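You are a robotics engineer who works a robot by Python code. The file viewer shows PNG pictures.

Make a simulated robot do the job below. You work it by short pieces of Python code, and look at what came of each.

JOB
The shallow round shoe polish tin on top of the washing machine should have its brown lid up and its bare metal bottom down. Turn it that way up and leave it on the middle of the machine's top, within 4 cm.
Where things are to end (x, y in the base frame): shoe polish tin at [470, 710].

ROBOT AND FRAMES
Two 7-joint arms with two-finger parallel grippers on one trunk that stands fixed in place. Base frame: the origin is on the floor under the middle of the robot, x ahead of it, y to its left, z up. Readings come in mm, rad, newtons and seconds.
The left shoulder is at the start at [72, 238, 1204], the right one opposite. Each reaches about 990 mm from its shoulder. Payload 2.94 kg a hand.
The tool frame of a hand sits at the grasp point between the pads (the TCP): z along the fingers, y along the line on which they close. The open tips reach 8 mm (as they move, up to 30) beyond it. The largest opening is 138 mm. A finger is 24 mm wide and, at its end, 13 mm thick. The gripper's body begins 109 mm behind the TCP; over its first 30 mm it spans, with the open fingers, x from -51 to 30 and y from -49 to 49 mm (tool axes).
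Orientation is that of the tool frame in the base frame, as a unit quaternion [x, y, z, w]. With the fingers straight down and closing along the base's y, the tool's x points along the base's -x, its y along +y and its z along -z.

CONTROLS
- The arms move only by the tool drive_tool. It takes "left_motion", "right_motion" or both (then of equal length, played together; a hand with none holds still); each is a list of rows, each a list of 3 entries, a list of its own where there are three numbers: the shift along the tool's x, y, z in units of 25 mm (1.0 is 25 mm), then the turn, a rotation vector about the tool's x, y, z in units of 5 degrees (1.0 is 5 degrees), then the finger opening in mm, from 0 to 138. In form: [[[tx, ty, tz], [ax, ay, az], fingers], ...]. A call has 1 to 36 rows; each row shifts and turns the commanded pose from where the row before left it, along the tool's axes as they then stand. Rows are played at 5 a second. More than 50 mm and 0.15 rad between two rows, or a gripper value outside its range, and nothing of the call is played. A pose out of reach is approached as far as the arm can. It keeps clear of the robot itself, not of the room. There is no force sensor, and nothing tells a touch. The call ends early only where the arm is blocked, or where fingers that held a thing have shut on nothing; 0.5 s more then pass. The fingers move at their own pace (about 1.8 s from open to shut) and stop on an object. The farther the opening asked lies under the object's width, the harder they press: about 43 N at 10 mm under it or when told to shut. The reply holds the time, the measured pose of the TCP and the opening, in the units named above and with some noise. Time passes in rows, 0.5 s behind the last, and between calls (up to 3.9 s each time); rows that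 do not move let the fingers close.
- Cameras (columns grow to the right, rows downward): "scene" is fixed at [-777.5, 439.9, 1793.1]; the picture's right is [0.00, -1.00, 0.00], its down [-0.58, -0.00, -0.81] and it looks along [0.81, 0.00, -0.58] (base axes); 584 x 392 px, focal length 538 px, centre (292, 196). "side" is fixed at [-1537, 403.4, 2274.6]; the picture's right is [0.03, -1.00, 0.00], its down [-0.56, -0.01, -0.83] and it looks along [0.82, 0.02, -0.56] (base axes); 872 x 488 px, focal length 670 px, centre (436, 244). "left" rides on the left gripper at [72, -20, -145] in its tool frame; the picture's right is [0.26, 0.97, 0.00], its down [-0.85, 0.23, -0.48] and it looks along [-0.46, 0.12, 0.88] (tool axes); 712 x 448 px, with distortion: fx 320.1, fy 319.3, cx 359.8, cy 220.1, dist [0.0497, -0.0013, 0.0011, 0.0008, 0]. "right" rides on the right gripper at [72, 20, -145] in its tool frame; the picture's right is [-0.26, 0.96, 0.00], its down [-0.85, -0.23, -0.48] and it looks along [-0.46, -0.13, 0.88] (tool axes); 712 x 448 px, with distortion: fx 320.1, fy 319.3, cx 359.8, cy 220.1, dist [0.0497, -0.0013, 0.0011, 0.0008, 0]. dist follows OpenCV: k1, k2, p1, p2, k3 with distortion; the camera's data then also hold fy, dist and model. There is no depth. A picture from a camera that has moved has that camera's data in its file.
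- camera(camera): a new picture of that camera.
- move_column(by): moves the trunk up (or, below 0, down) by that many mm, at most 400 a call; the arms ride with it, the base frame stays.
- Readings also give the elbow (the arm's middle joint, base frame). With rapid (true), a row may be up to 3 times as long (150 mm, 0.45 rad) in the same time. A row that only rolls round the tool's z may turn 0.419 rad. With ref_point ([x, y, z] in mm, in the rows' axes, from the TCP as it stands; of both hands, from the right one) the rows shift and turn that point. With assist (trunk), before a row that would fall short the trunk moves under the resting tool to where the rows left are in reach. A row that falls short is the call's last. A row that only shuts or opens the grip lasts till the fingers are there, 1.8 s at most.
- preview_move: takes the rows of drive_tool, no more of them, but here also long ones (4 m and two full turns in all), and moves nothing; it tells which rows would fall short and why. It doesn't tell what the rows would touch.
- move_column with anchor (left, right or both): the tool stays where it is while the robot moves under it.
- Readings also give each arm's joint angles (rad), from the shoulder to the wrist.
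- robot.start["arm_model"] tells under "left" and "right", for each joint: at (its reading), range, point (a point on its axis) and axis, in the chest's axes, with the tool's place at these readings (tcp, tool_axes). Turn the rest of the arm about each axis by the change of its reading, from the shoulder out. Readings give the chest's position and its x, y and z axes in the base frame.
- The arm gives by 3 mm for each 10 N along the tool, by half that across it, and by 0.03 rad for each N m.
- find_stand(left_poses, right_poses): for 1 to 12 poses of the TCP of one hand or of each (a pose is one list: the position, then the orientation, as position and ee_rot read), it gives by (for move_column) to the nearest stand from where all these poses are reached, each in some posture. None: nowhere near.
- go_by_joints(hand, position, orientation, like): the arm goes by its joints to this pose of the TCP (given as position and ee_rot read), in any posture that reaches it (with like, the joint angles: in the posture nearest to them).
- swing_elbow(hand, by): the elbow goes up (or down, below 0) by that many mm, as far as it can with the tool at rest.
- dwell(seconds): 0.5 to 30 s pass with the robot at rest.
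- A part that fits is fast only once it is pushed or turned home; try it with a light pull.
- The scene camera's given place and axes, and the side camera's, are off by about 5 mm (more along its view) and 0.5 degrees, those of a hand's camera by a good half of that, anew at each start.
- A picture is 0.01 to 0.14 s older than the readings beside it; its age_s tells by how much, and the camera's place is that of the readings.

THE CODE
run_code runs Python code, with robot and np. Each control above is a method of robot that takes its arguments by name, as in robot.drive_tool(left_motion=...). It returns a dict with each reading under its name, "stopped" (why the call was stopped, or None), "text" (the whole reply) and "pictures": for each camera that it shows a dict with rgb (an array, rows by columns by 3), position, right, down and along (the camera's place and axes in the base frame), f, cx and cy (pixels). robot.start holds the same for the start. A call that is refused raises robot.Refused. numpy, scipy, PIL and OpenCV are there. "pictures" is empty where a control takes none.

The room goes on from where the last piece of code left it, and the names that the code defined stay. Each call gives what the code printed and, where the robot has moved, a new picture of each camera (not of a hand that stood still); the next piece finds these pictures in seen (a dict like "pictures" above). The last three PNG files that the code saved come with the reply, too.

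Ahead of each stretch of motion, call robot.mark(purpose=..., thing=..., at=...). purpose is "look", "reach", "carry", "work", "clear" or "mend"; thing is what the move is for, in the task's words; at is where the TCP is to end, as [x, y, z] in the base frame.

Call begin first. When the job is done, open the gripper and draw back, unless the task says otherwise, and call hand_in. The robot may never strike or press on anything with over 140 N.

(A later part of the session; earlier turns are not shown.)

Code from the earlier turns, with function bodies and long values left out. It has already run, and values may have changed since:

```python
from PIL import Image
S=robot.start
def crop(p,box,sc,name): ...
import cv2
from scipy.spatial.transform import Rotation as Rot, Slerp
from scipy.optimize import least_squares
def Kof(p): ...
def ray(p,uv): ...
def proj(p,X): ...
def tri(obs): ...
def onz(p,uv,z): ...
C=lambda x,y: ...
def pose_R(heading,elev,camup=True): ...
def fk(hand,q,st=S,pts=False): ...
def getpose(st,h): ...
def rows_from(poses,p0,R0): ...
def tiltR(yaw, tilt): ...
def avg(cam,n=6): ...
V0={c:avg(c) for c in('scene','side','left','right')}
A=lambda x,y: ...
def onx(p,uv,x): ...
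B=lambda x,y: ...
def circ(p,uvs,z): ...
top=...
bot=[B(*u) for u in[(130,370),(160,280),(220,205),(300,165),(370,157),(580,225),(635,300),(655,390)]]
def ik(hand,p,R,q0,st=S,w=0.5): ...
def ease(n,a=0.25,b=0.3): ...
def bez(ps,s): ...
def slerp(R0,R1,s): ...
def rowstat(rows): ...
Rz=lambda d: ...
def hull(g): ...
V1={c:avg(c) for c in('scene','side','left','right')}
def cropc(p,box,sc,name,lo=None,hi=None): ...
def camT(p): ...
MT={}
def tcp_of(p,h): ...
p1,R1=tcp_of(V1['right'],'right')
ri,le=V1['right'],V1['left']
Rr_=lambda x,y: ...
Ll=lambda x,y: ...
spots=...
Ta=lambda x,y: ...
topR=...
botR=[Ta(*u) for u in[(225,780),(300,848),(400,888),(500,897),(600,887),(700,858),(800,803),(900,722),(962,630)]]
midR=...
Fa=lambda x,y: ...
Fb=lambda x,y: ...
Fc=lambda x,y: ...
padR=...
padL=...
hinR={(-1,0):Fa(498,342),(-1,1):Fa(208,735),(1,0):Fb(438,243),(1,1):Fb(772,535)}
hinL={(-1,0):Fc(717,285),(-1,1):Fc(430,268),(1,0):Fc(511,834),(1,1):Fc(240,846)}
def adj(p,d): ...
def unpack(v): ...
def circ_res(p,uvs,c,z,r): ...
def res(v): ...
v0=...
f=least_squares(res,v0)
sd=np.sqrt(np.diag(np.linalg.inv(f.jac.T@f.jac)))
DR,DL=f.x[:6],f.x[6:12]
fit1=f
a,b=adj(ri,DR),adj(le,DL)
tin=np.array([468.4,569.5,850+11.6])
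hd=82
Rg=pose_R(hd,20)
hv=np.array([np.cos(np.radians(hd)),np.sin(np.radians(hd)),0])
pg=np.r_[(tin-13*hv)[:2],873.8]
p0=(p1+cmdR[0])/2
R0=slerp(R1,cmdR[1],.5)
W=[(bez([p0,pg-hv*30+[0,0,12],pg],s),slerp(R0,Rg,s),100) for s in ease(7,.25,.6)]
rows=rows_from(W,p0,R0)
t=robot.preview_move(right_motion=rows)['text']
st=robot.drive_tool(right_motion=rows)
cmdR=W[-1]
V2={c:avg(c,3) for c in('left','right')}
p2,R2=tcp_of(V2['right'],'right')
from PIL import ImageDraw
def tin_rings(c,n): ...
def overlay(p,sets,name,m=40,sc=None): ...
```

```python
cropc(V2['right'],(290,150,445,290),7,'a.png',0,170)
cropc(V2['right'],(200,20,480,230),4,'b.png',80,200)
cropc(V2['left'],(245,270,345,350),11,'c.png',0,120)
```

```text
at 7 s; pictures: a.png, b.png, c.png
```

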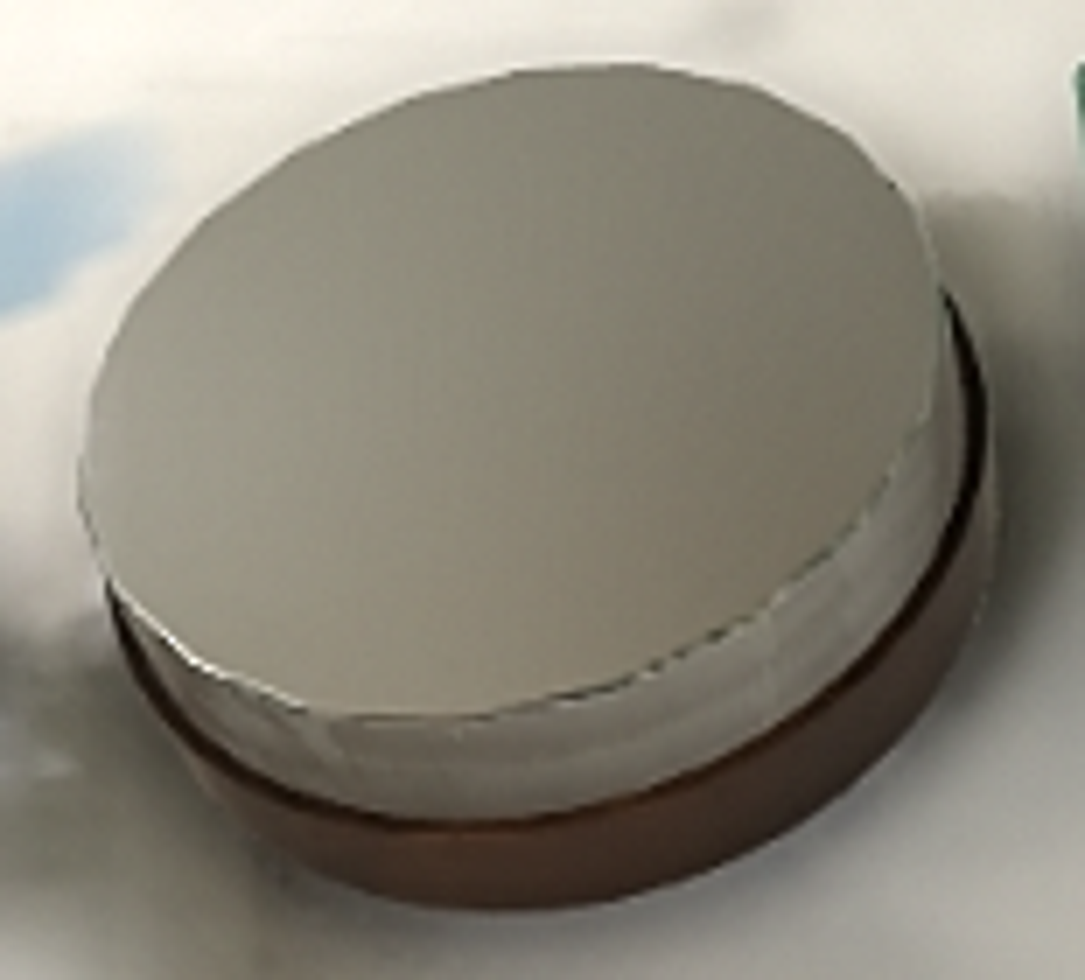

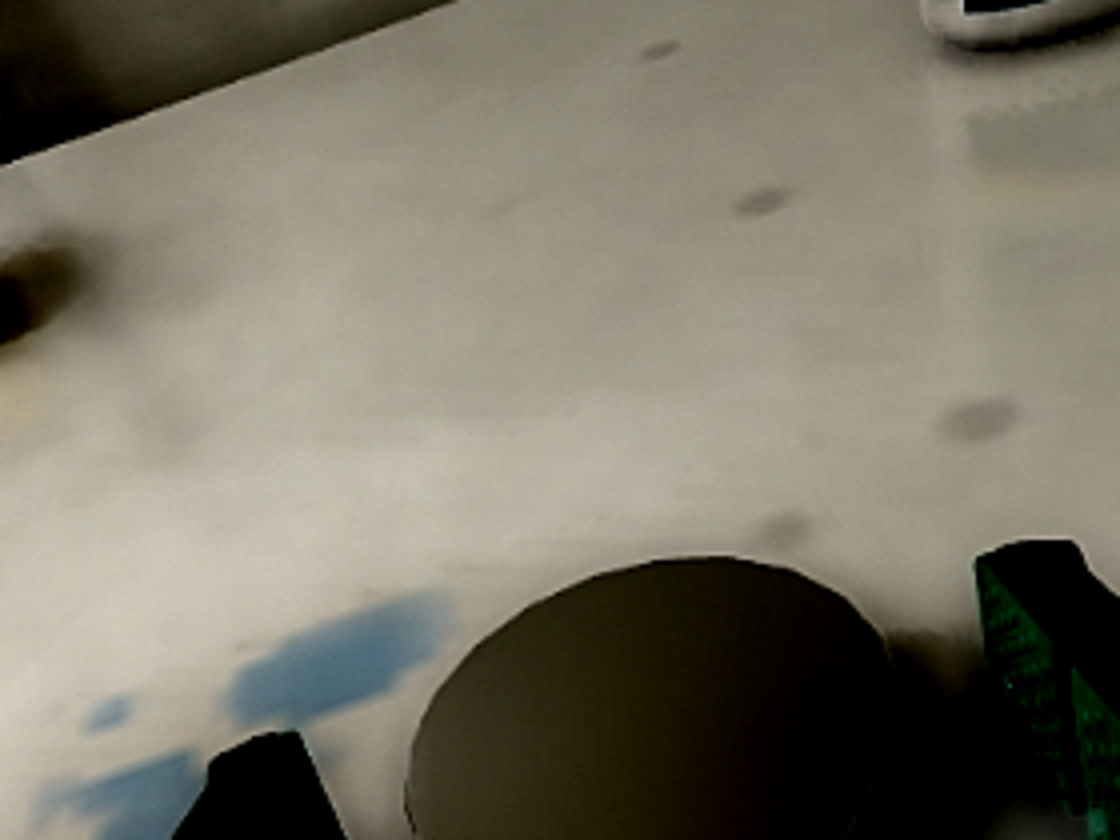

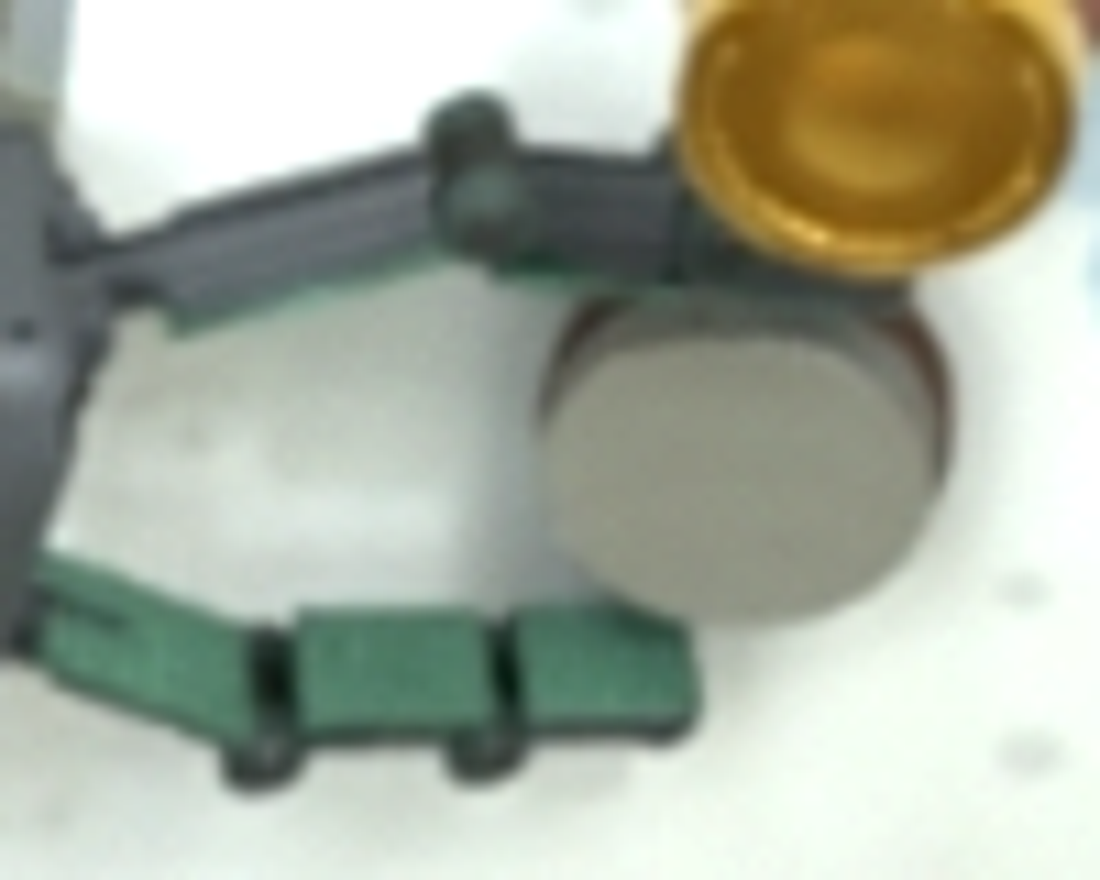

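```python
T2=lambda x,y:(290+x/7,150+y/7);S2=lambda x,y:(200+x/4,20+y/4);L2=lambda x,y:(245+x/11,270+y/11)
topR2=[T2(*u) for u in[(78,485),(92,395),(135,300),(210,215),(305,148),(410,98),(520,70),(640,63),(755,85),(845,132),(910,200),(895,470),(825,555),(720,638),(590,695),(480,717),(380,718),(290,706),(200,665),(135,610)]]
botR2=[T2(*u) for u in[(300,865),(400,900),(500,912),(600,900),(700,872),(800,818),(900,730),(955,660)]]
midR2=[T2(*u) for u in[(180,718),(260,778),(350,808),(460,820),(570,810),(680,775),(780,720),(870,640),(935,550),(965,430)]]
sp2={0:S2(108,714),1:S2(783,530),2:S2(977,420),3:S2(762,201),4:S2(659,50)}
padL2={(-1,1,1):L2(517,607),(1,1,1):L2(522,722),(-1,1,3):L2(295,610),(1,1,3):L2(297,730),(1,1,0):L2(701,712)}
hinL2={(1,0):L2(487,748),(1,1):L2(262,757)}
N1=len(v0)
def res2(v):
    dr,dl,ze,hw,gy,hg,zt,T,sp=unpack(v[:N1]);e=v[N1:]
    a,b=adj(V2['right'],dr+e),adj(V2['left'],dl)
    o=[res(v[:N1]),e[:3]/.5,e[3:]/.08]
    for (sx,sy,i),u in padL2.items():o.append((proj(b,p2+R2@[sx*hw,sy*(gy[0]+(gy[1]-gy[0])*[0,.45,.5,1][i]),ze[i]])[0]-u)/.6)
    for (sy,i),u in hinL2.items():o.append((proj(b,p2+R2@(hg[3*i:3*i+3]*[1,sy,1]))[0]-u)/.6)
    for i,u in sp2.items():o.append((proj(a,[*sp[i],zt])[0]-u)/.4)
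    o+=[circ_res(a,topR2,T[:2],zt+T[2],T[3])/.8,circ_res(a,botR2,T[:2],zt+.5,T[4])/.8,circ_res(a,midR2,T[:2],zt+T[5],T[3]+.5)/.8]
    return np.concatenate(o)
f=least_squares(res2,np.r_[fit1.x,np.zeros(6)]);sd=np.sqrt(np.diag(np.linalg.inv(f.jac.T@f.jac)))
for n,a,b in zip('dr dl ze hw gy hg zt T'.split(),unpack(f.x[:N1]),unpack(sd[:N1])):print(n,a,b)
print(f.x[N1:],np.sqrt(np.mean(f.fun**2)),np.abs(f.fun).max())
DR,DL=f.x[:6],f.x[6:12];fit2=f
zt,T=unpack(f.x[:N1])[6:8]
print('tin centre in tool',R2.T@(np.r_[T[:2],zt+T[2]/2]-p2))
print('tip corner at closing',p2+R2@[-12,0,f.x[12]+5.2])
```

```text
dr [-2.25  -3.333 -2.495  0.139  0.11   0.149] [0.321 0.846 1.508 0.085 0.109 0.056]
dl [ 1.437 -1.03  -0.97   0.389  0.169  0.101] [1.694 1.416 1.639 0.125 0.155 0.098]
ze [ 24.82   -8.168 -14.486 -47.504] [1.854 1.779 1.773 1.709]
hw 11.493845196214544 0.09788301456706223
gy [49.814 51.728] [0.288 0.308]
hg [ 12.049  63.076 -10.503  12.341  63.977 -50.816] [0.381 0.406 1.769 0.368 0.45  1.711]
zt 848.9568470136311 0.8129190131663974
T [468.663 572.266  23.18   34.839  36.928  10.784] [0.355 1.73  0.442 0.16  0.356 0.504]
[ 0.04   0.657 -0.334 -0.042 -0.023 -0.04 ] 0.7142848235465005 2.49491497314087
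tin centre in tool [-7.541  0.268 18.812]
tip corner at closing [469.699 581.221 852.527]
at 7 s; pictures: none, as the robot has not moved
```

```python
Z=[0.,0.,0.]
st=robot.drive_tool(right_motion=[[Z,Z,63.]]);print(st['text'],st['stopped'])
V3={c:avg(c,2) for c in('left','right')}
p3,R3=tcp_of(V3['right'],'right');print(p3,p3-pg)
tin=np.r_[T[:2],zt+11.6]
print(overlay(adj(V3['right'],DR),tin_rings(tin,np.array([0,0,-1.])),'a.png',50))
```

```text
time_s: 9.2
left_position: [75.5, 561.4, 1197.4]
left_ee_rot: [0.0, 1.0, 0.0, 0.0]
left_opening: 138.0
left_joint angles: [2.265, 0.675, 1.072, 2.262, 0.716, 1.524, 0.471]
left_elbow: [344.3, 326.2, 1446.2]
right_position: [464.3, 555.9, 874.5]
right_ee_rot: [0.618, 0.539, 0.433, -0.375]
right_opening: 75.5
right_joint angles: [1.306, -0.403, -1.436, 0.576, -0.602, 0.147, -1.382]
right_elbow: [318.8, -10.8, 1025.9]
right joints allow a turn about the tool's z of: [3.491, -1.745]
trunk travel left (down, up): [-344.0, 390.0]
chest position: [32.1, 0.5, 1172.8]
chest axes: [[0.996, 0.0, -0.0893], [0.0, 1.0, -0.0005], [0.0893, 0.0005, 0.996]] None
[464.832 557.151 873.955] [-1.759  0.524  0.155]
((253, 109, 483, 329), 4)
at 9 s; pictures: scene, right, side, a.png
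```

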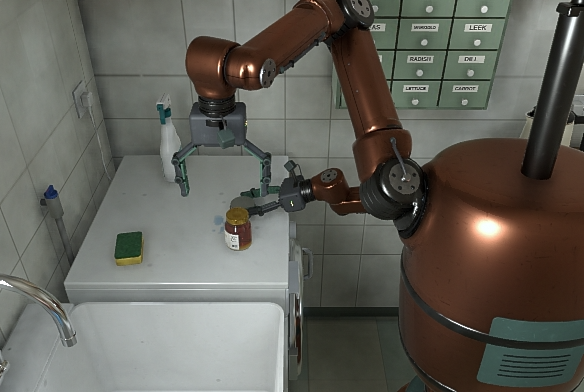

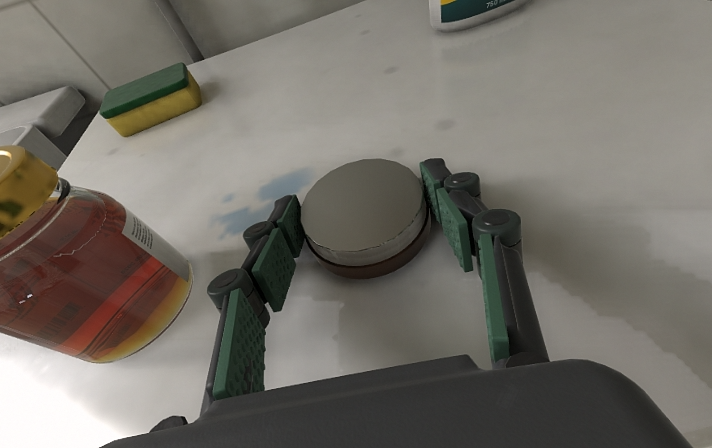

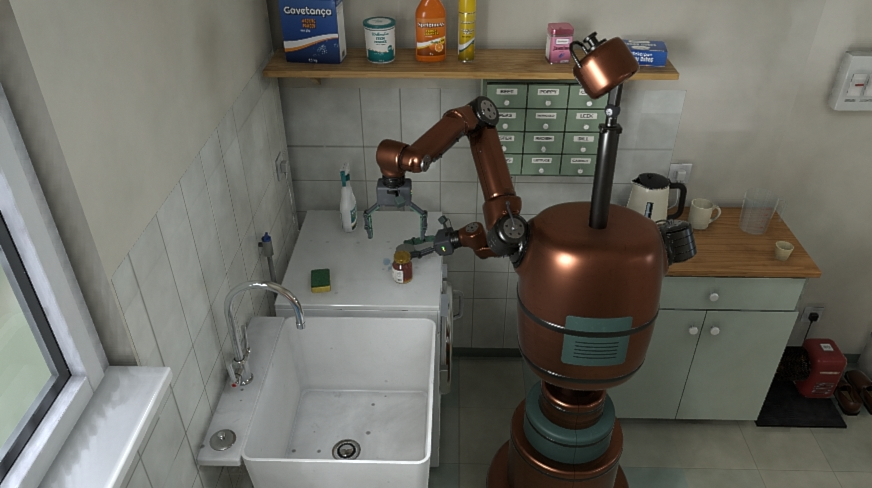

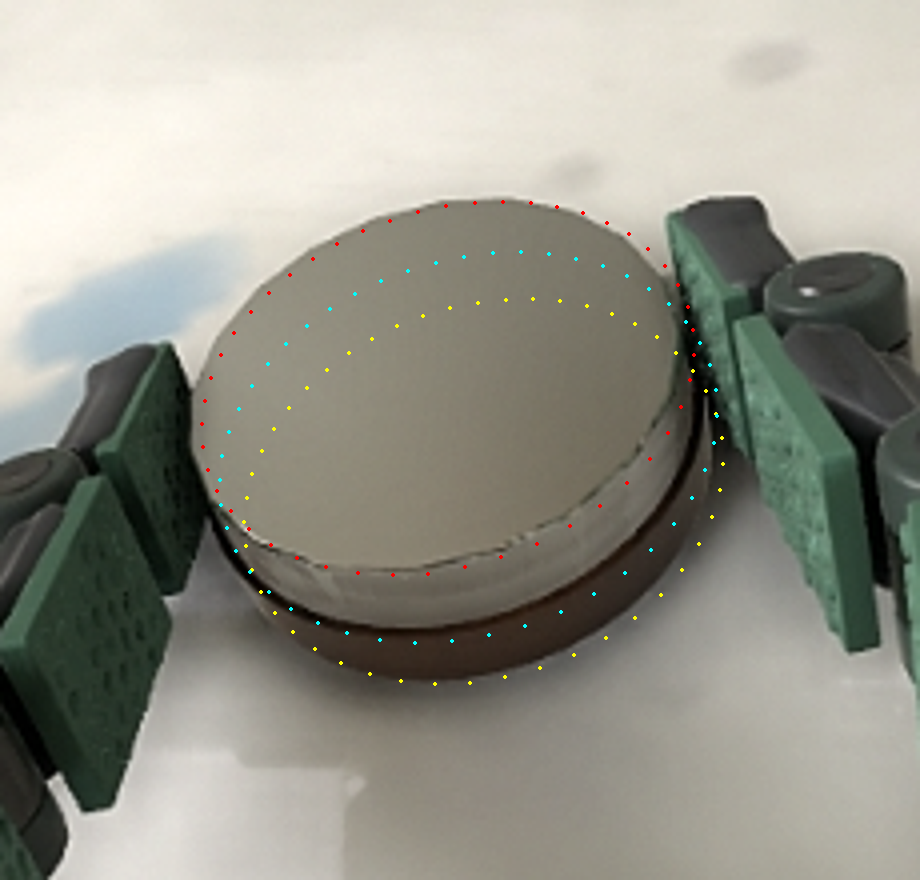

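```python
T3=lambda x,y:(253+x/4,109+y/4)
a=adj(V3['right'],DR)
topR3=[T3(*u) for u in[(191,435),(205,365),(262,288),(330,242),(410,210),(500,198),(580,214),(645,255),(677,320),(640,440),(575,502),(505,543),(400,570),(320,563),(262,543)]]
botR3=[T3(*u) for u in[(320,650),(380,673),(440,679),(500,669),(560,648),(620,611),(670,562)]]
for dz in(0,-2,-4):
    c=circ(a,topR3,zt+23.2+dz)[0];c2=circ(a,botR3,zt+.5+dz)[0];print(dz,c,c2,R3.T@(np.r_[c[:2],zt+11.6+dz]-p3))
def ontool(p,uv,pt,Rt,ax,val):
    o,v=ray(p,uv);o=Rt.T@(o-pt);v=Rt.T@v;return o+v*(val-o[ax])/v[ax]
for n,u,y in(('Ltip top',(168,343),-38.3),('L back top',(120,455),-38.3),('L back low',(182,590),-38.3),('Rtip top',(667,217),38.3),('R back top',(726,297),38.3)):
    print(n,ontool(a,T3(*u),p3,R3,1,y),ontool(a,T3(*u),p3,R3,0,-11.5 if 'low' in n else 11.5))
ct=np.array([-8,0,20.]);nt=R3.T@np.array([0,0,-1.])
sm=lambda s:(lambda t:t*t*(3-2*t))(np.clip(s,0,1))
ph=np.array([468,525,985.]);Rh0=pose_R(hd,12);Rh=Rh0@Rz(180)
n=Rh@nt;c=ph+Rh@ct
x=Rh[:,1]*np.sign(-Rh[0,1]);RL=np.stack([x,np.cross(-n,x),-n],1)
pLpre=c+n*(22+65)
pl,Rl=tcp_of(V3['left'],'left')
N=20;E=ease(N,.2,.25)
roll=np.r_[np.zeros(3),ease(N-3,.2,.25)]*180
WR=[(bez([pg,pg+[0,0,85],ph+[0,5,-5],ph],s),slerp(Rg,Rh0,sm(s))@Rz(r),63) for s,r in zip(E,roll)]
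WL=[(bez([pl,[300,610,1170],pLpre+n*40,pLpre],s),slerp(Rl,RL,s),138-34*min(1,s*1.5)) for s in E]
rr,rl=rows_from(WR,pg,Rg),rows_from(WL,pl,Rl);print(rowstat(rr),rowstat(rl),c,n,pLpre)
try:print(robot.preview_move(right_motion=rr,left_motion=rl)['text'])
except robot.Refused as e:print(e)
```

```text
0 [467.173 573.875  34.466] [467.214 572.975  35.807] [-6.82  -0.084 20.449]
-2 [467.159 575.972  35.026] [467.203 574.734  36.298] [-7.99  -0.4   23.081]
-4 [467.145 578.07   35.586] [467.192 576.492  36.789] [-9.16  -0.716 25.714]
Ltip top [ 10.835 -38.3    31.369] [ 11.5   -37.712  29.566]
L back top [ 10.702 -38.3    -3.344] [ 11.5   -37.595  -5.081]
L back low [-11.287 -38.3    -2.625] [-11.5   -38.441  -2.277]
Rtip top [ 7.374 38.3   39.725] [11.5   37.164 28.597]
R back top [13.711 38.3   -7.657] [11.5   38.97  -2.769]
(20, np.float64(12.8), np.float64(0.238)) (20, np.float64(41.3), np.float64(0.037)) [470.954 546.02  988.667] [0.076 0.524 0.848] [ 477.609  591.619 1062.46 ]
every row is in reach
at 9 s; pictures: scene, side
```

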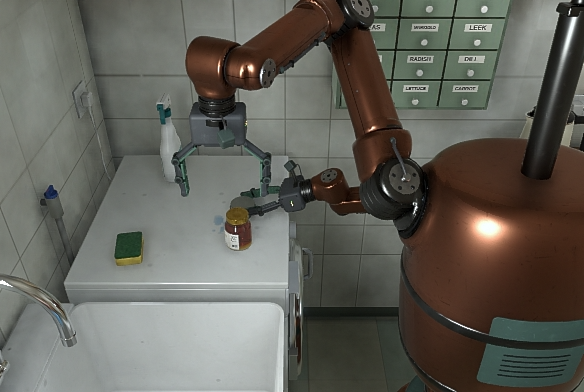

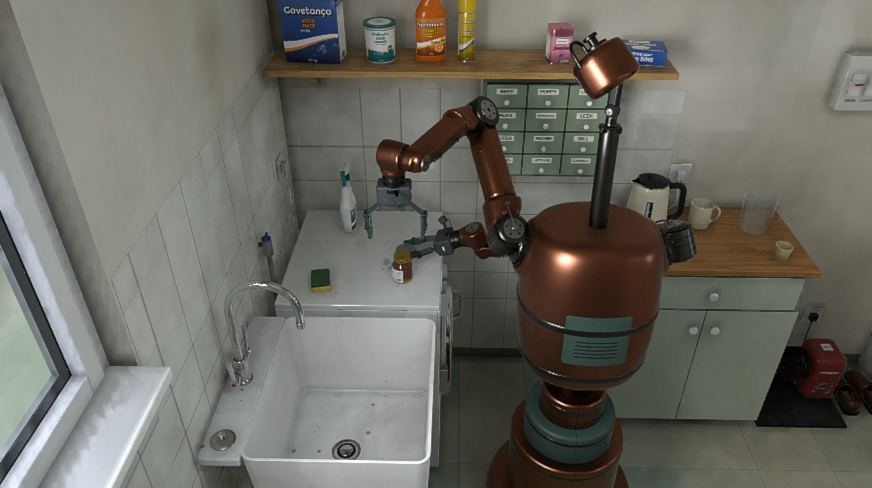

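```python
def boxpts(lo,hi,d=6):
    g=[np.linspace(l,h,max(2,int((h-l)/d)+1)) for l,h in zip(lo,hi)]
    return np.array(np.meshgrid(*g)).reshape(3,-1).T
def handpts(g,side):
    zt_=-30+np.sqrt(3600-(g/2-22.6)**2);o=[]
    for s in(1,-1):
        o.append(boxpts([-12,g/2,zt_-25],[12,g/2+14,zt_],4)*[1,s,1])
        o.append(boxpts([-13,g/2,zt_-86],[13,g/2+24,zt_-25],4)*[1,s,1])
        for t in np.linspace(0,1,6):o.append(boxpts([-13,0,-5],[13,22,5])*[1,s,1]+[0,s*(g/2*(1-t)+22*t),(zt_-80)*(1-t)-109*t])
    o.append(boxpts([-51,-52,-190],[32,52,-109],10));o.append(boxpts([45,side*20-25,-175],[100,side*20+25,-125],10));o.append(boxpts([-50,-50,-305],[50,50,-190],14))
    return np.vstack(o)
from scipy.spatial import cKDTree
ct=np.array([-7.5,0,21.])
Rh0=Rg;Rh=Rh0@Rz(180);ph=np.array([468,525,975.])
n=Rh@nt;c=ph+Rh@ct
x=Rh[:,1]*np.sign(-Rh[0,1]);RL=np.stack([x,np.cross(-n,x),-n],1)
pLpre=c+n*(22+60)
N=20;E=ease(N,.2,.25);ER=np.r_[ease(N,.1,.7)]
roll=np.r_[np.zeros(3),ease(N-3,.25,.25)]*180
WR=[(bez([pg,pg+[0,0,70],ph],s),Rg@Rz(r),63) for s,r in zip(ER,roll)]
WL=[(bez([pl,[300,620,1170],pLpre+n*50,pLpre],s),slerp(Rl,RL,s),138-36*min(1,s*1.5)) for s in E]
rr,rl=rows_from(WR,pg,Rg),rows_from(WL,pl,Rl)
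for r in rr:r[1][0]=r[1][1]=0.
print(rowstat(rr),rowstat(rl),c,n,pLpre)
print(robot.preview_move(right_motion=rr,left_motion=rl)['text'])
q=np.array(st['left_joint angles'])
for (p,R,g),(p_,R_,g_) in zip(WR,WL):
    HR=np.vstack([handpts(75,1),*tin_rings(ct,nt)])@R.T+p;HL=handpts(g_,-1)@R_.T+p_
    q,err=ik('left',p_,R_,q,st)
    jar=lambda H:np.min(np.hypot(np.maximum(0,np.hypot(H[:,0]-321,H[:,1]-571)-38),np.maximum(0,H[:,2]-948)))
    print(round(HR[HR[:,1]>430,2].min()-850),round(cKDTree(HR).query(HL)[0].min()),round(jar(HR)),round(jar(HL)),round(HR[:,0].max()),q,fk('left',q,st,True)[2][[3,5]].round().ravel())
Rf=Rz(hd-90)@np.diag([-1.,1,-1])
print(robot.preview_move(left_motion=rows_from(WL+[(c+n*20,RL,100),(c+n*20+[0,60,10],RL,100),(np.array([470,710,930.]),Rf,100),(np.array([470,710,880.]),Rf,100)],pl,Rl))['text'])
```

```text
(20, np.float64(10.9), np.float64(0.246)) (20, np.float64(41.9), np.float64(0.046)) [471.103 547.082 974.865] [0.092 0.636 0.766] [ 478.664  599.228 1037.695]
every row is in reach
1 368 47 311 529 [2.258 0.67  1.085 2.253 0.72  1.534 0.486] [ 347.  326. 1444.   81.  564. 1454.]
10 352 47 299 529 [2.238 0.657 1.124 2.234 0.731 1.558 0.522] [ 353.  324. 1437.   98.  573. 1452.]
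21 326 47 279 529 [2.209 0.637 1.185 2.199 0.751 1.598 0.582] [ 362.  320. 1427.  125.  587. 1447.]
30 294 47 253 529 [2.172 0.617 1.265 2.145 0.783 1.651 0.663] [ 373.  318. 1414.  162.  605. 1440.]
37 260 46 226 529 [2.135 0.602 1.35  2.075 0.821 1.709 0.75 ] [ 382.  317. 1400.  203.  625. 1430.]
42 232 46 203 529 [2.101 0.595 1.427 1.999 0.86  1.763 0.834] [ 390.  319. 1387.  243.  643. 1418.]
42 202 49 185 538 [2.069 0.597 1.498 1.918 0.9   1.813 0.913] [ 396.  323. 1375.  280.  661. 1405.]
41 173 59 169 551 [2.038 0.605 1.563 1.833 0.94  1.86  0.989] [ 400.  330. 1363.  316.  677. 1390.]
42 145 73 156 558 [2.007 0.619 1.624 1.744 0.979 1.903 1.062] [ 403.  338. 1352.  349.  692. 1375.]
44 118 79 145 559 [1.976 0.638 1.68  1.655 1.018 1.943 1.131] [ 405.  348. 1341.  380.  705. 1359.]
48 96 84 137 553 [1.945 0.66  1.734 1.565 1.054 1.979 1.196] [ 405.  359. 1330.  407.  717. 1342.]
52 80 83 133 550 [1.919 0.686 1.789 1.477 1.084 2.007 1.26 ] [ 404.  371. 1321.  432.  728. 1325.]
56 69 79 132 544 [1.917 0.723 1.867 1.39  1.087 2.007 1.332] [ 400.  383. 1320.  453.  737. 1308.]
62 64 71 133 533 [1.912 0.762 1.944 1.309 1.082 2.007 1.397] [ 394.  396. 1319.  471.  745. 1291.]
70 64 62 133 524 [1.904 0.801 2.022 1.237 1.069 2.007 1.451] [ 388.  410. 1316.  485.  752. 1274.]
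81 59 56 133 529 [1.897 0.835 2.09  1.184 1.05  2.007 1.491] [ 383.  421. 1313.  494.  757. 1259.]
90 55 58 131 531 [1.893 0.859 2.141 1.153 1.031 2.007 1.514] [ 379.  428. 1311.  499.  760. 1248.]
93 53 59 129 530 [1.89  0.874 2.176 1.137 1.015 2.007 1.526] [ 377.  433. 1310.  501.  762. 1241.]
94 51 58 128 530 [1.889 0.883 2.196 1.13  1.005 2.007 1.531] [ 375.  436. 1310.  502.  762. 1236.]
94 50 58 127 530 [1.889 0.886 2.202 1.128 1.002 2.007 1.532] [ 375.  436. 1310.  502.  763. 1235.]
every row is in reach
at 9 s; pictures: scene, side
```

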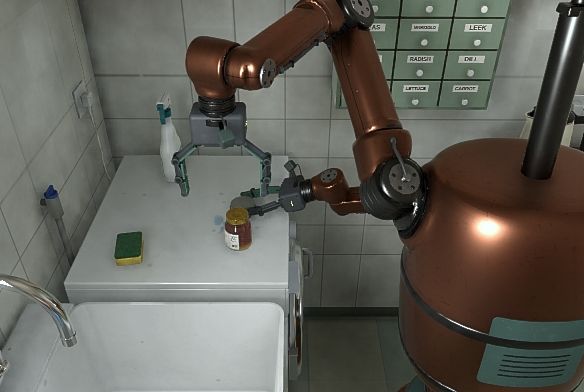

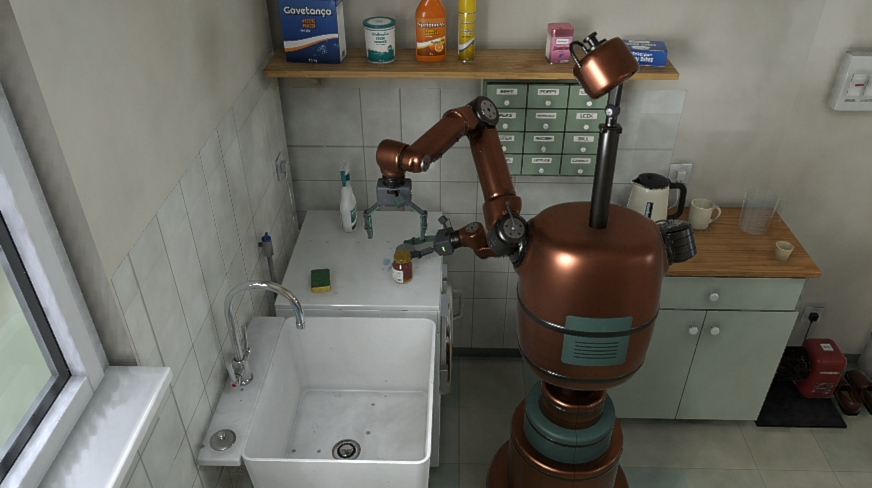

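```python
Rh0=pose_R(hd,6);Rh=Rh0@Rz(180);ph=np.array([472,520,985.])
n=Rh@nt;c=ph+Rh@ct
x=Rh[:,1]*np.sign(-Rh[0,1]);RL=np.stack([x,np.cross(-n,x),-n],1)
pLpre=c+n*(22+58)
N=28;E=ease(N,.3,.25);ER=ease(N,.07,.85)
rs=np.r_[np.zeros(3),ease(N-3,.13,.14)]
WR=[(bez([pg,pg+[0,0,90],ph],s),slerp(Rg,Rh0,r)@Rz(180*r),63) for s,r in zip(ER,rs)]
WL=[(bez([pl,[300,600,1175],pLpre+n*50,pLpre],s),slerp(Rl,RL,s),138-36*min(1,s*2.5)) for s in E]
rr,rl=rows_from(WR,pg,Rg),rows_from(WL,pl,Rl)
print(rowstat(rr),rowstat(rl),c,n,pLpre)
t=robot.preview_move(right_motion=rr,left_motion=rl)['text'];print(t)
q=np.array(st['left_joint angles']);M=[]
for (p,R,g),(p_,R_,g_) in zip(WR,WL):
    HR=np.vstack([handpts(75,1),*tin_rings(ct,nt)])@R.T+p;HL=handpts(g_,-1)@R_.T+p_
    q,err=ik('left',p_,R_,q,st)
    M.append((HR[HR[:,1]>400,2].min()-850,cKDTree(HR).query(HL)[0].min(),jar(HR),jar(HL),610-HR[:,0].max()))
M=np.array(M);print(M[:,0].round(),M[3:].min(0),q)
assert t.startswith('every row') and M[3:].min()>20
robot.mark(purpose='carry',thing='shoe polish tin',at=[float(v) for v in ph])
st=robot.drive_tool(right_motion=rr,left_motion=rl);print(st['text'],st['stopped'])
cmdR,cmdL=WR[-1],WL[-1]
V4={c_:avg(c_,4) for c_ in('left','right')}
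p4,R4=tcp_of(V4['right'],'right');pl4,Rl4=tcp_of(V4['left'],'left');print(p4-ph,pl4-pLpre)
print(overlay(adj(V4['right'],DR),tin_rings(p4+R4@ct,R4@nt),'a.png',50))
print(overlay(adj(V4['left'],DL),tin_rings(p4+R4@ct,R4@nt),'b.png',50))
```

```text
(28, np.float64(11.0), np.float64(0.145)) (28, np.float64(30.3), np.float64(0.023)) [475.016 541.458 990.264] [0.064 0.433 0.899] [ 480.115  576.135 1062.177]
every row is in reach
[  1.  10.  21.  31.  38.  44.  47.  48.  50.  51.  51.  52.  54.  57.  60.  62.  64.  66.  70.  74.  80.  86.  94. 101. 107. 111. 114. 115.] [ 30.743  48.156  46.447 139.55   49.373] [1.866 0.569 1.849 1.468 1.2   2.007 1.338]
time_s: 11.5
left_position: [214.4, 579.6, 1172.5]
left_ee_rot: [0.014, 0.999, -0.05, -0.005]
left_opening: 117.1
left_joint angles: [2.11, 0.536, 1.346, 2.124, 0.85, 1.705, 0.757]
left_elbow: [393.4, 295.9, 1387.3]
right_position: [467.4, 546.5, 945.5]
right_ee_rot: [0.736, 0.33, 0.316, -0.5]
right_opening: 62.8
right_joint angles: [1.48, -0.253, -1.546, 0.86, -0.342, -0.003, -0.791]
right_elbow: [367.3, -37.2, 1070.1]
left joints allow a turn about the tool's z of: [4.363, -2.443]
right joints allow a turn about the tool's z of: [2.793, -2.793]
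trunk travel left (down, up): [-344.0, 390.0]
chest position: [31.9, 0.5, 1173.1]
chest axes: [[0.996, 0.0, -0.089], [-0.0001, 1.0, -0.0005], [0.089, 0.0005, 0.996]]
stopped in row 9 (right hand): the held thing left the tool; the commanded pose is now the measured one stopped in row 9 (right hand): the held thing left the tool; the commanded pose is now the measured one
[ -3.768  29.262 -39.085] [-265.863    4.402  110.434]
((251, 109, 480, 328), 4)
((252, 222, 401, 359), 6)
at 12 s; pictures: scene, right, left, side, a.png, b.png
```

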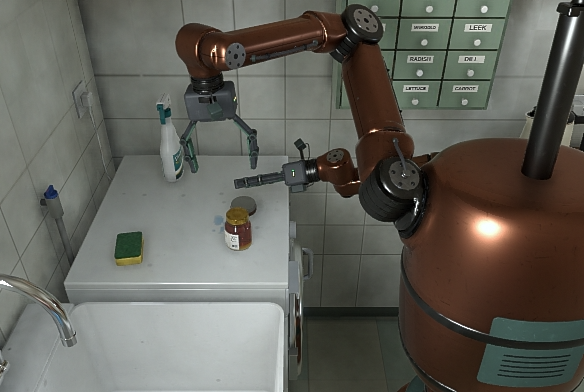

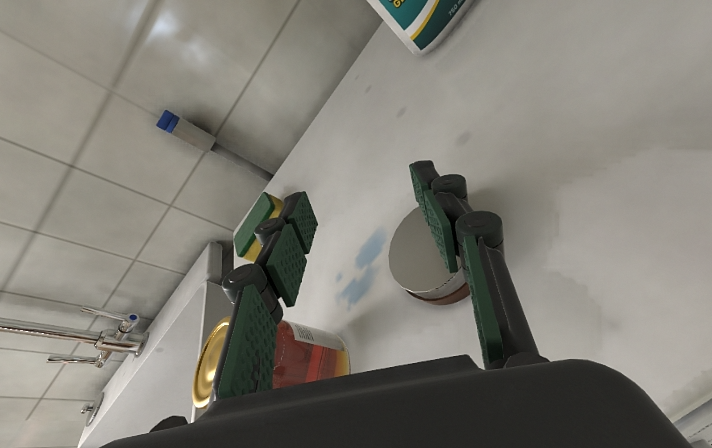

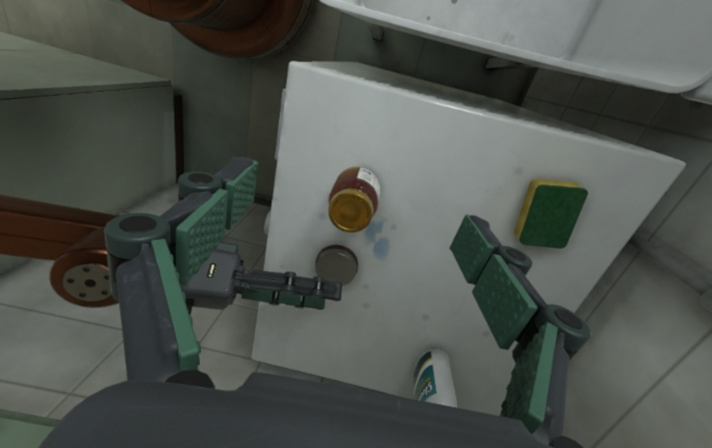

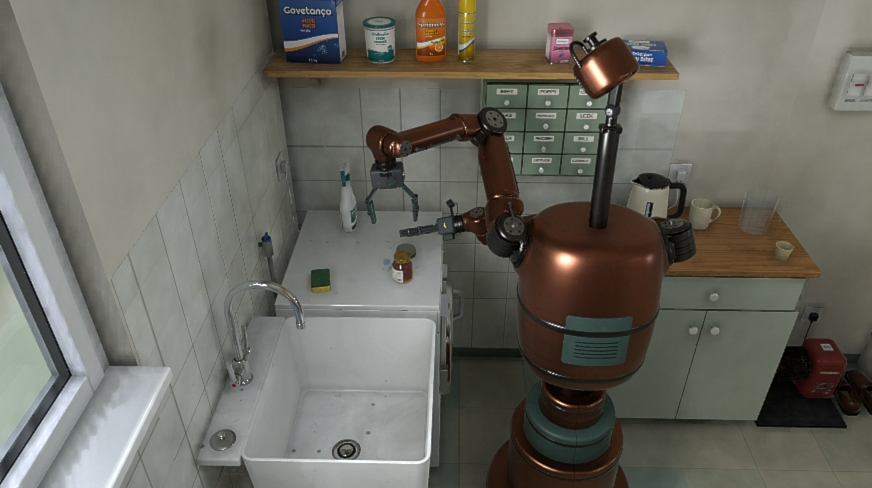

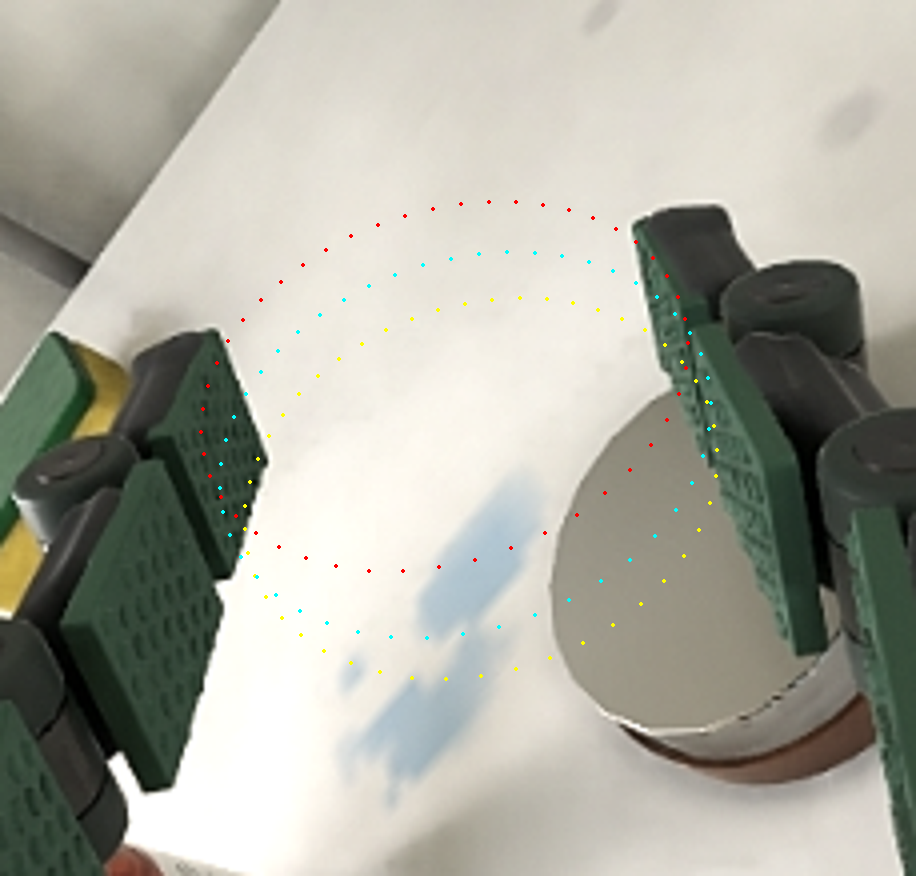

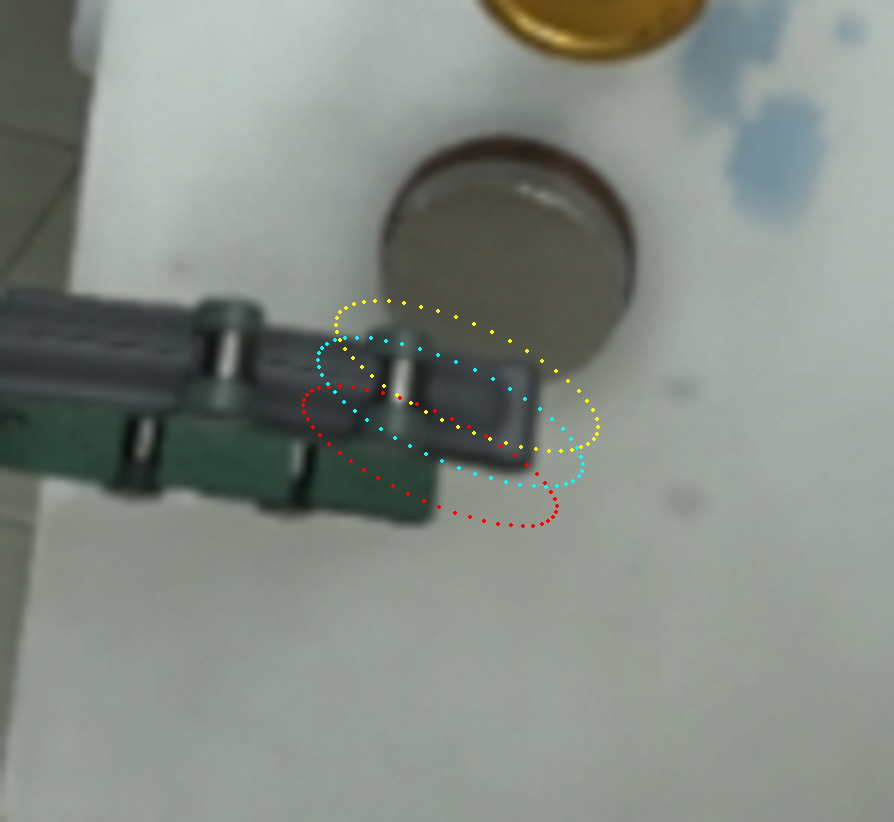

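```python
V4={c_:avg(c_,6) for c_ in('left','right','scene')}
p4,R4=tcp_of(V4['right'],'right');pl4,Rl4=tcp_of(V4['left'],'left');print(p4,pl4)
tinA=np.array([467.2,573.5,zt+11.6])
print(overlay(adj(V4['right'],DR),tin_rings(tinA,np.array([0,0,-1.])),'a.png',20))
print(overlay(adj(V4['left'],DL),tin_rings(tinA,np.array([0,0,-1.])),'b.png',15))
cropc(V3['right'],(270,150,460,290),7,'c.png',0,120)
```

```text
[468.232 549.262 945.915] [ 214.252  580.537 1172.611]
((367, 181, 510, 326), 6)
((301, 229, 374, 300), 13)
at 12 s; pictures: a.png, b.png, c.png
```

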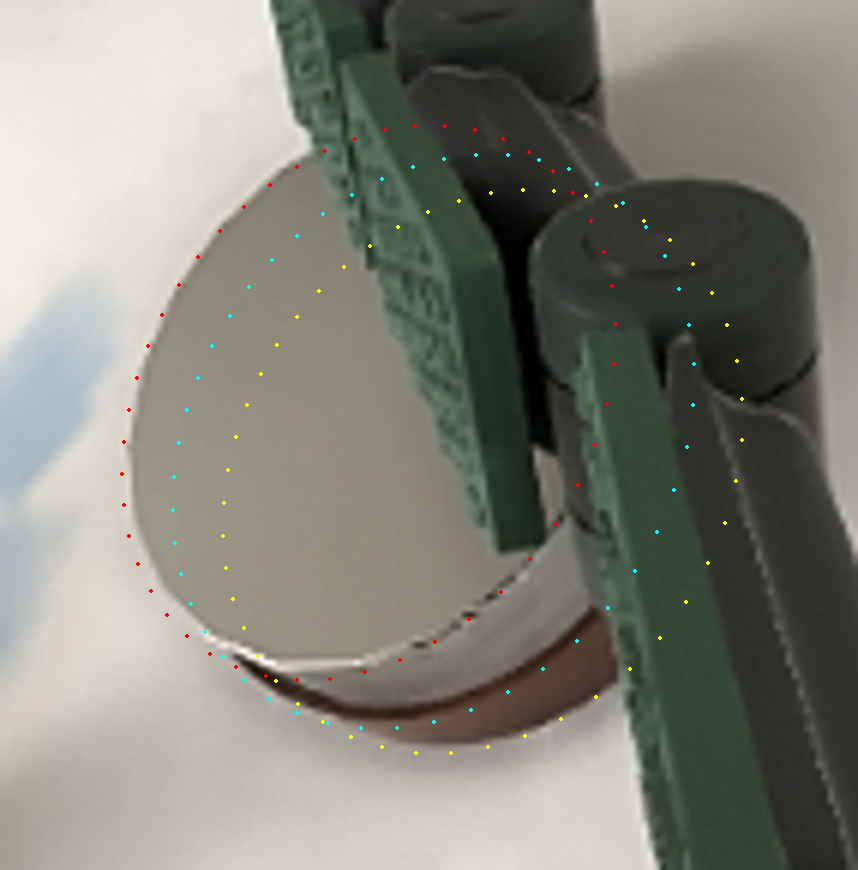

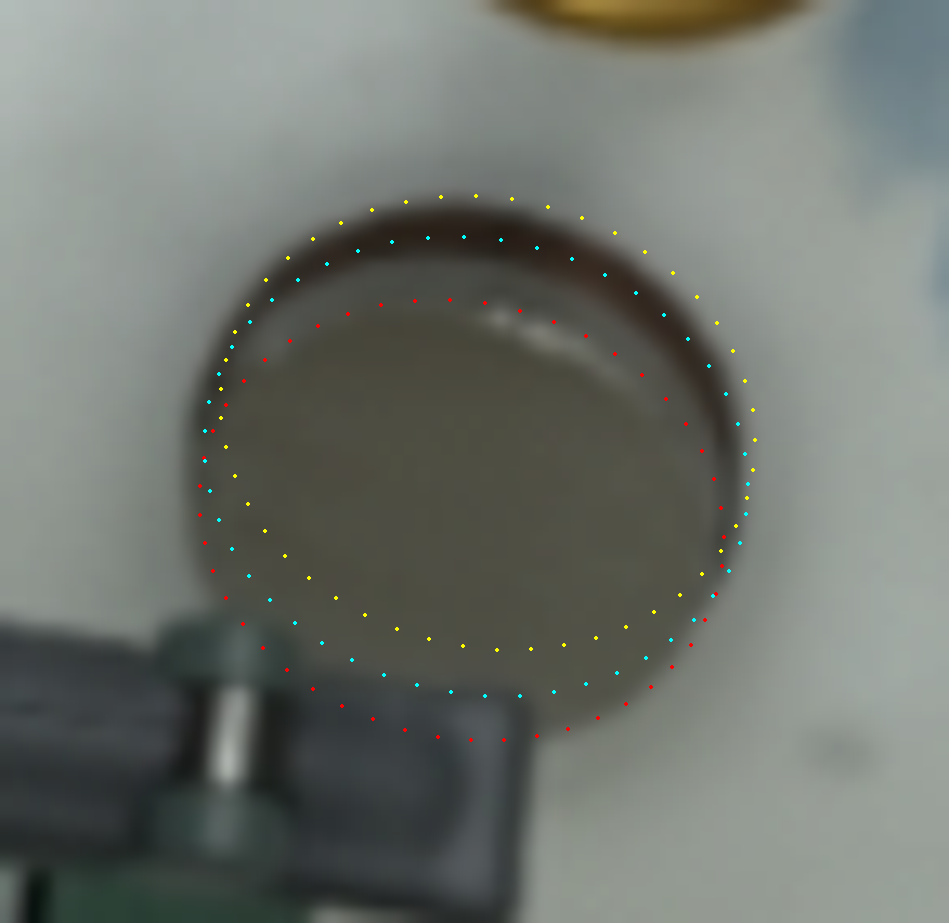

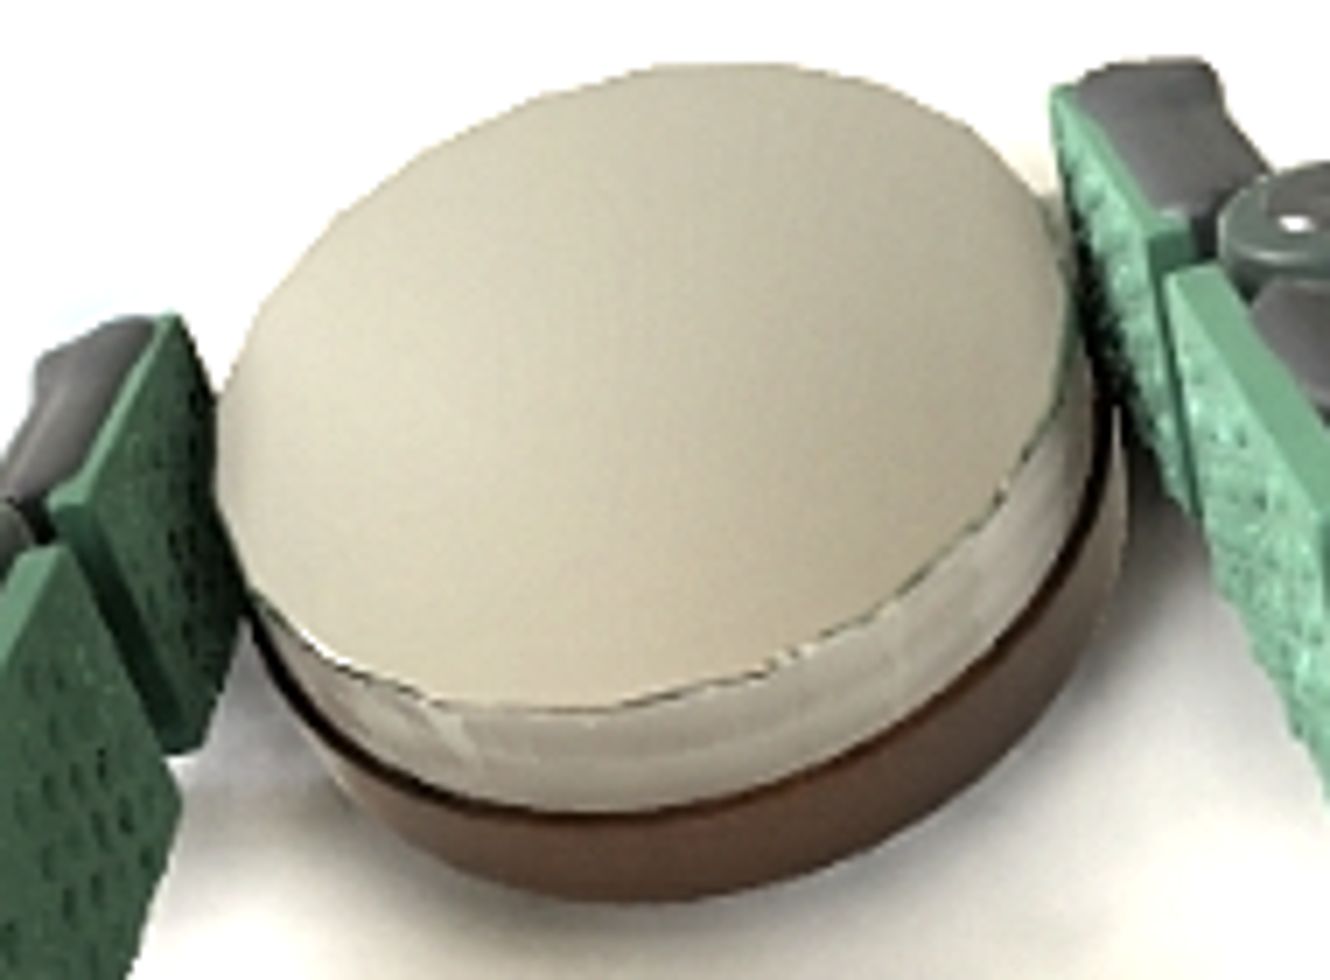

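```python
def gray(p):return p['rgb'].astype(np.float32).mean(2)
def shift(pa,pb,box):
    A_=gray(pa)[box[1]:box[3],box[0]:box[2]];B_=gray(pb)[box[1]:box[3],box[0]:box[2]]
    cc,Wm=cv2.findTransformECC(A_,B_,np.eye(2,3,dtype=np.float32),cv2.MOTION_TRANSLATION,(3,100,1e-6),None,1)
    return Wm[:,2],round(cc,4)
print('scene tin',shift(V0['scene'],V4['scene'],(230,192,260,207)),'jar',shift(V0['scene'],V4['scene'],(220,222,256,254)))
for n_,b_ in dict(tin_top=(330,150,405,185),tin_bot=(320,240,420,285),bottle=(420,0,520,40),sponge=(95,60,205,140),jar=(0,140,120,300),body=(400,345,480,390)).items():print(n_,shift(V2['right'],V3['right'],b_))
print('left cam: hand body',shift(V2['left'],V3['left'],(205,270,250,330)))
ims=[Image.fromarray(np.clip(v['scene']['rgb'][185:235,215:275]*1.5,0,255).astype(np.uint8)).resize((600,500),Image.BICUBIC) for v in(V0,V4)]
Image.fromarray(np.hstack([np.array(i) for i in ims])).save('a.png')
cropc(V3['left'],(245,270,345,350),11,'b.png',0,120)
cropc(V4['left'],(230,190,460,350),5,'c.png',0,150)
```

```text
scene tin (array([0.429, 0.156], dtype=float32), 0.8651) jar (array([0.01 , 0.009], dtype=float32), 0.9974)
tin_top (array([-1.24 , -0.537], dtype=float32), 0.9878)
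tin_bot (array([-1.149, -1.178], dtype=float32), 0.9518)
bottle (array([ 0.114, -0.346], dtype=float32), 0.9871)
sponge (array([ 0.182, -0.244], dtype=float32), 0.9936)
jar (array([ 2.012, -0.329], dtype=float32), 0.9786)
body (array([0.081, 0.023], dtype=float32), 0.9949)
left cam: hand body (array([-0.073, -0.449], dtype=float32), 0.9657)
at 12 s; pictures: a.png, b.png, c.png
```

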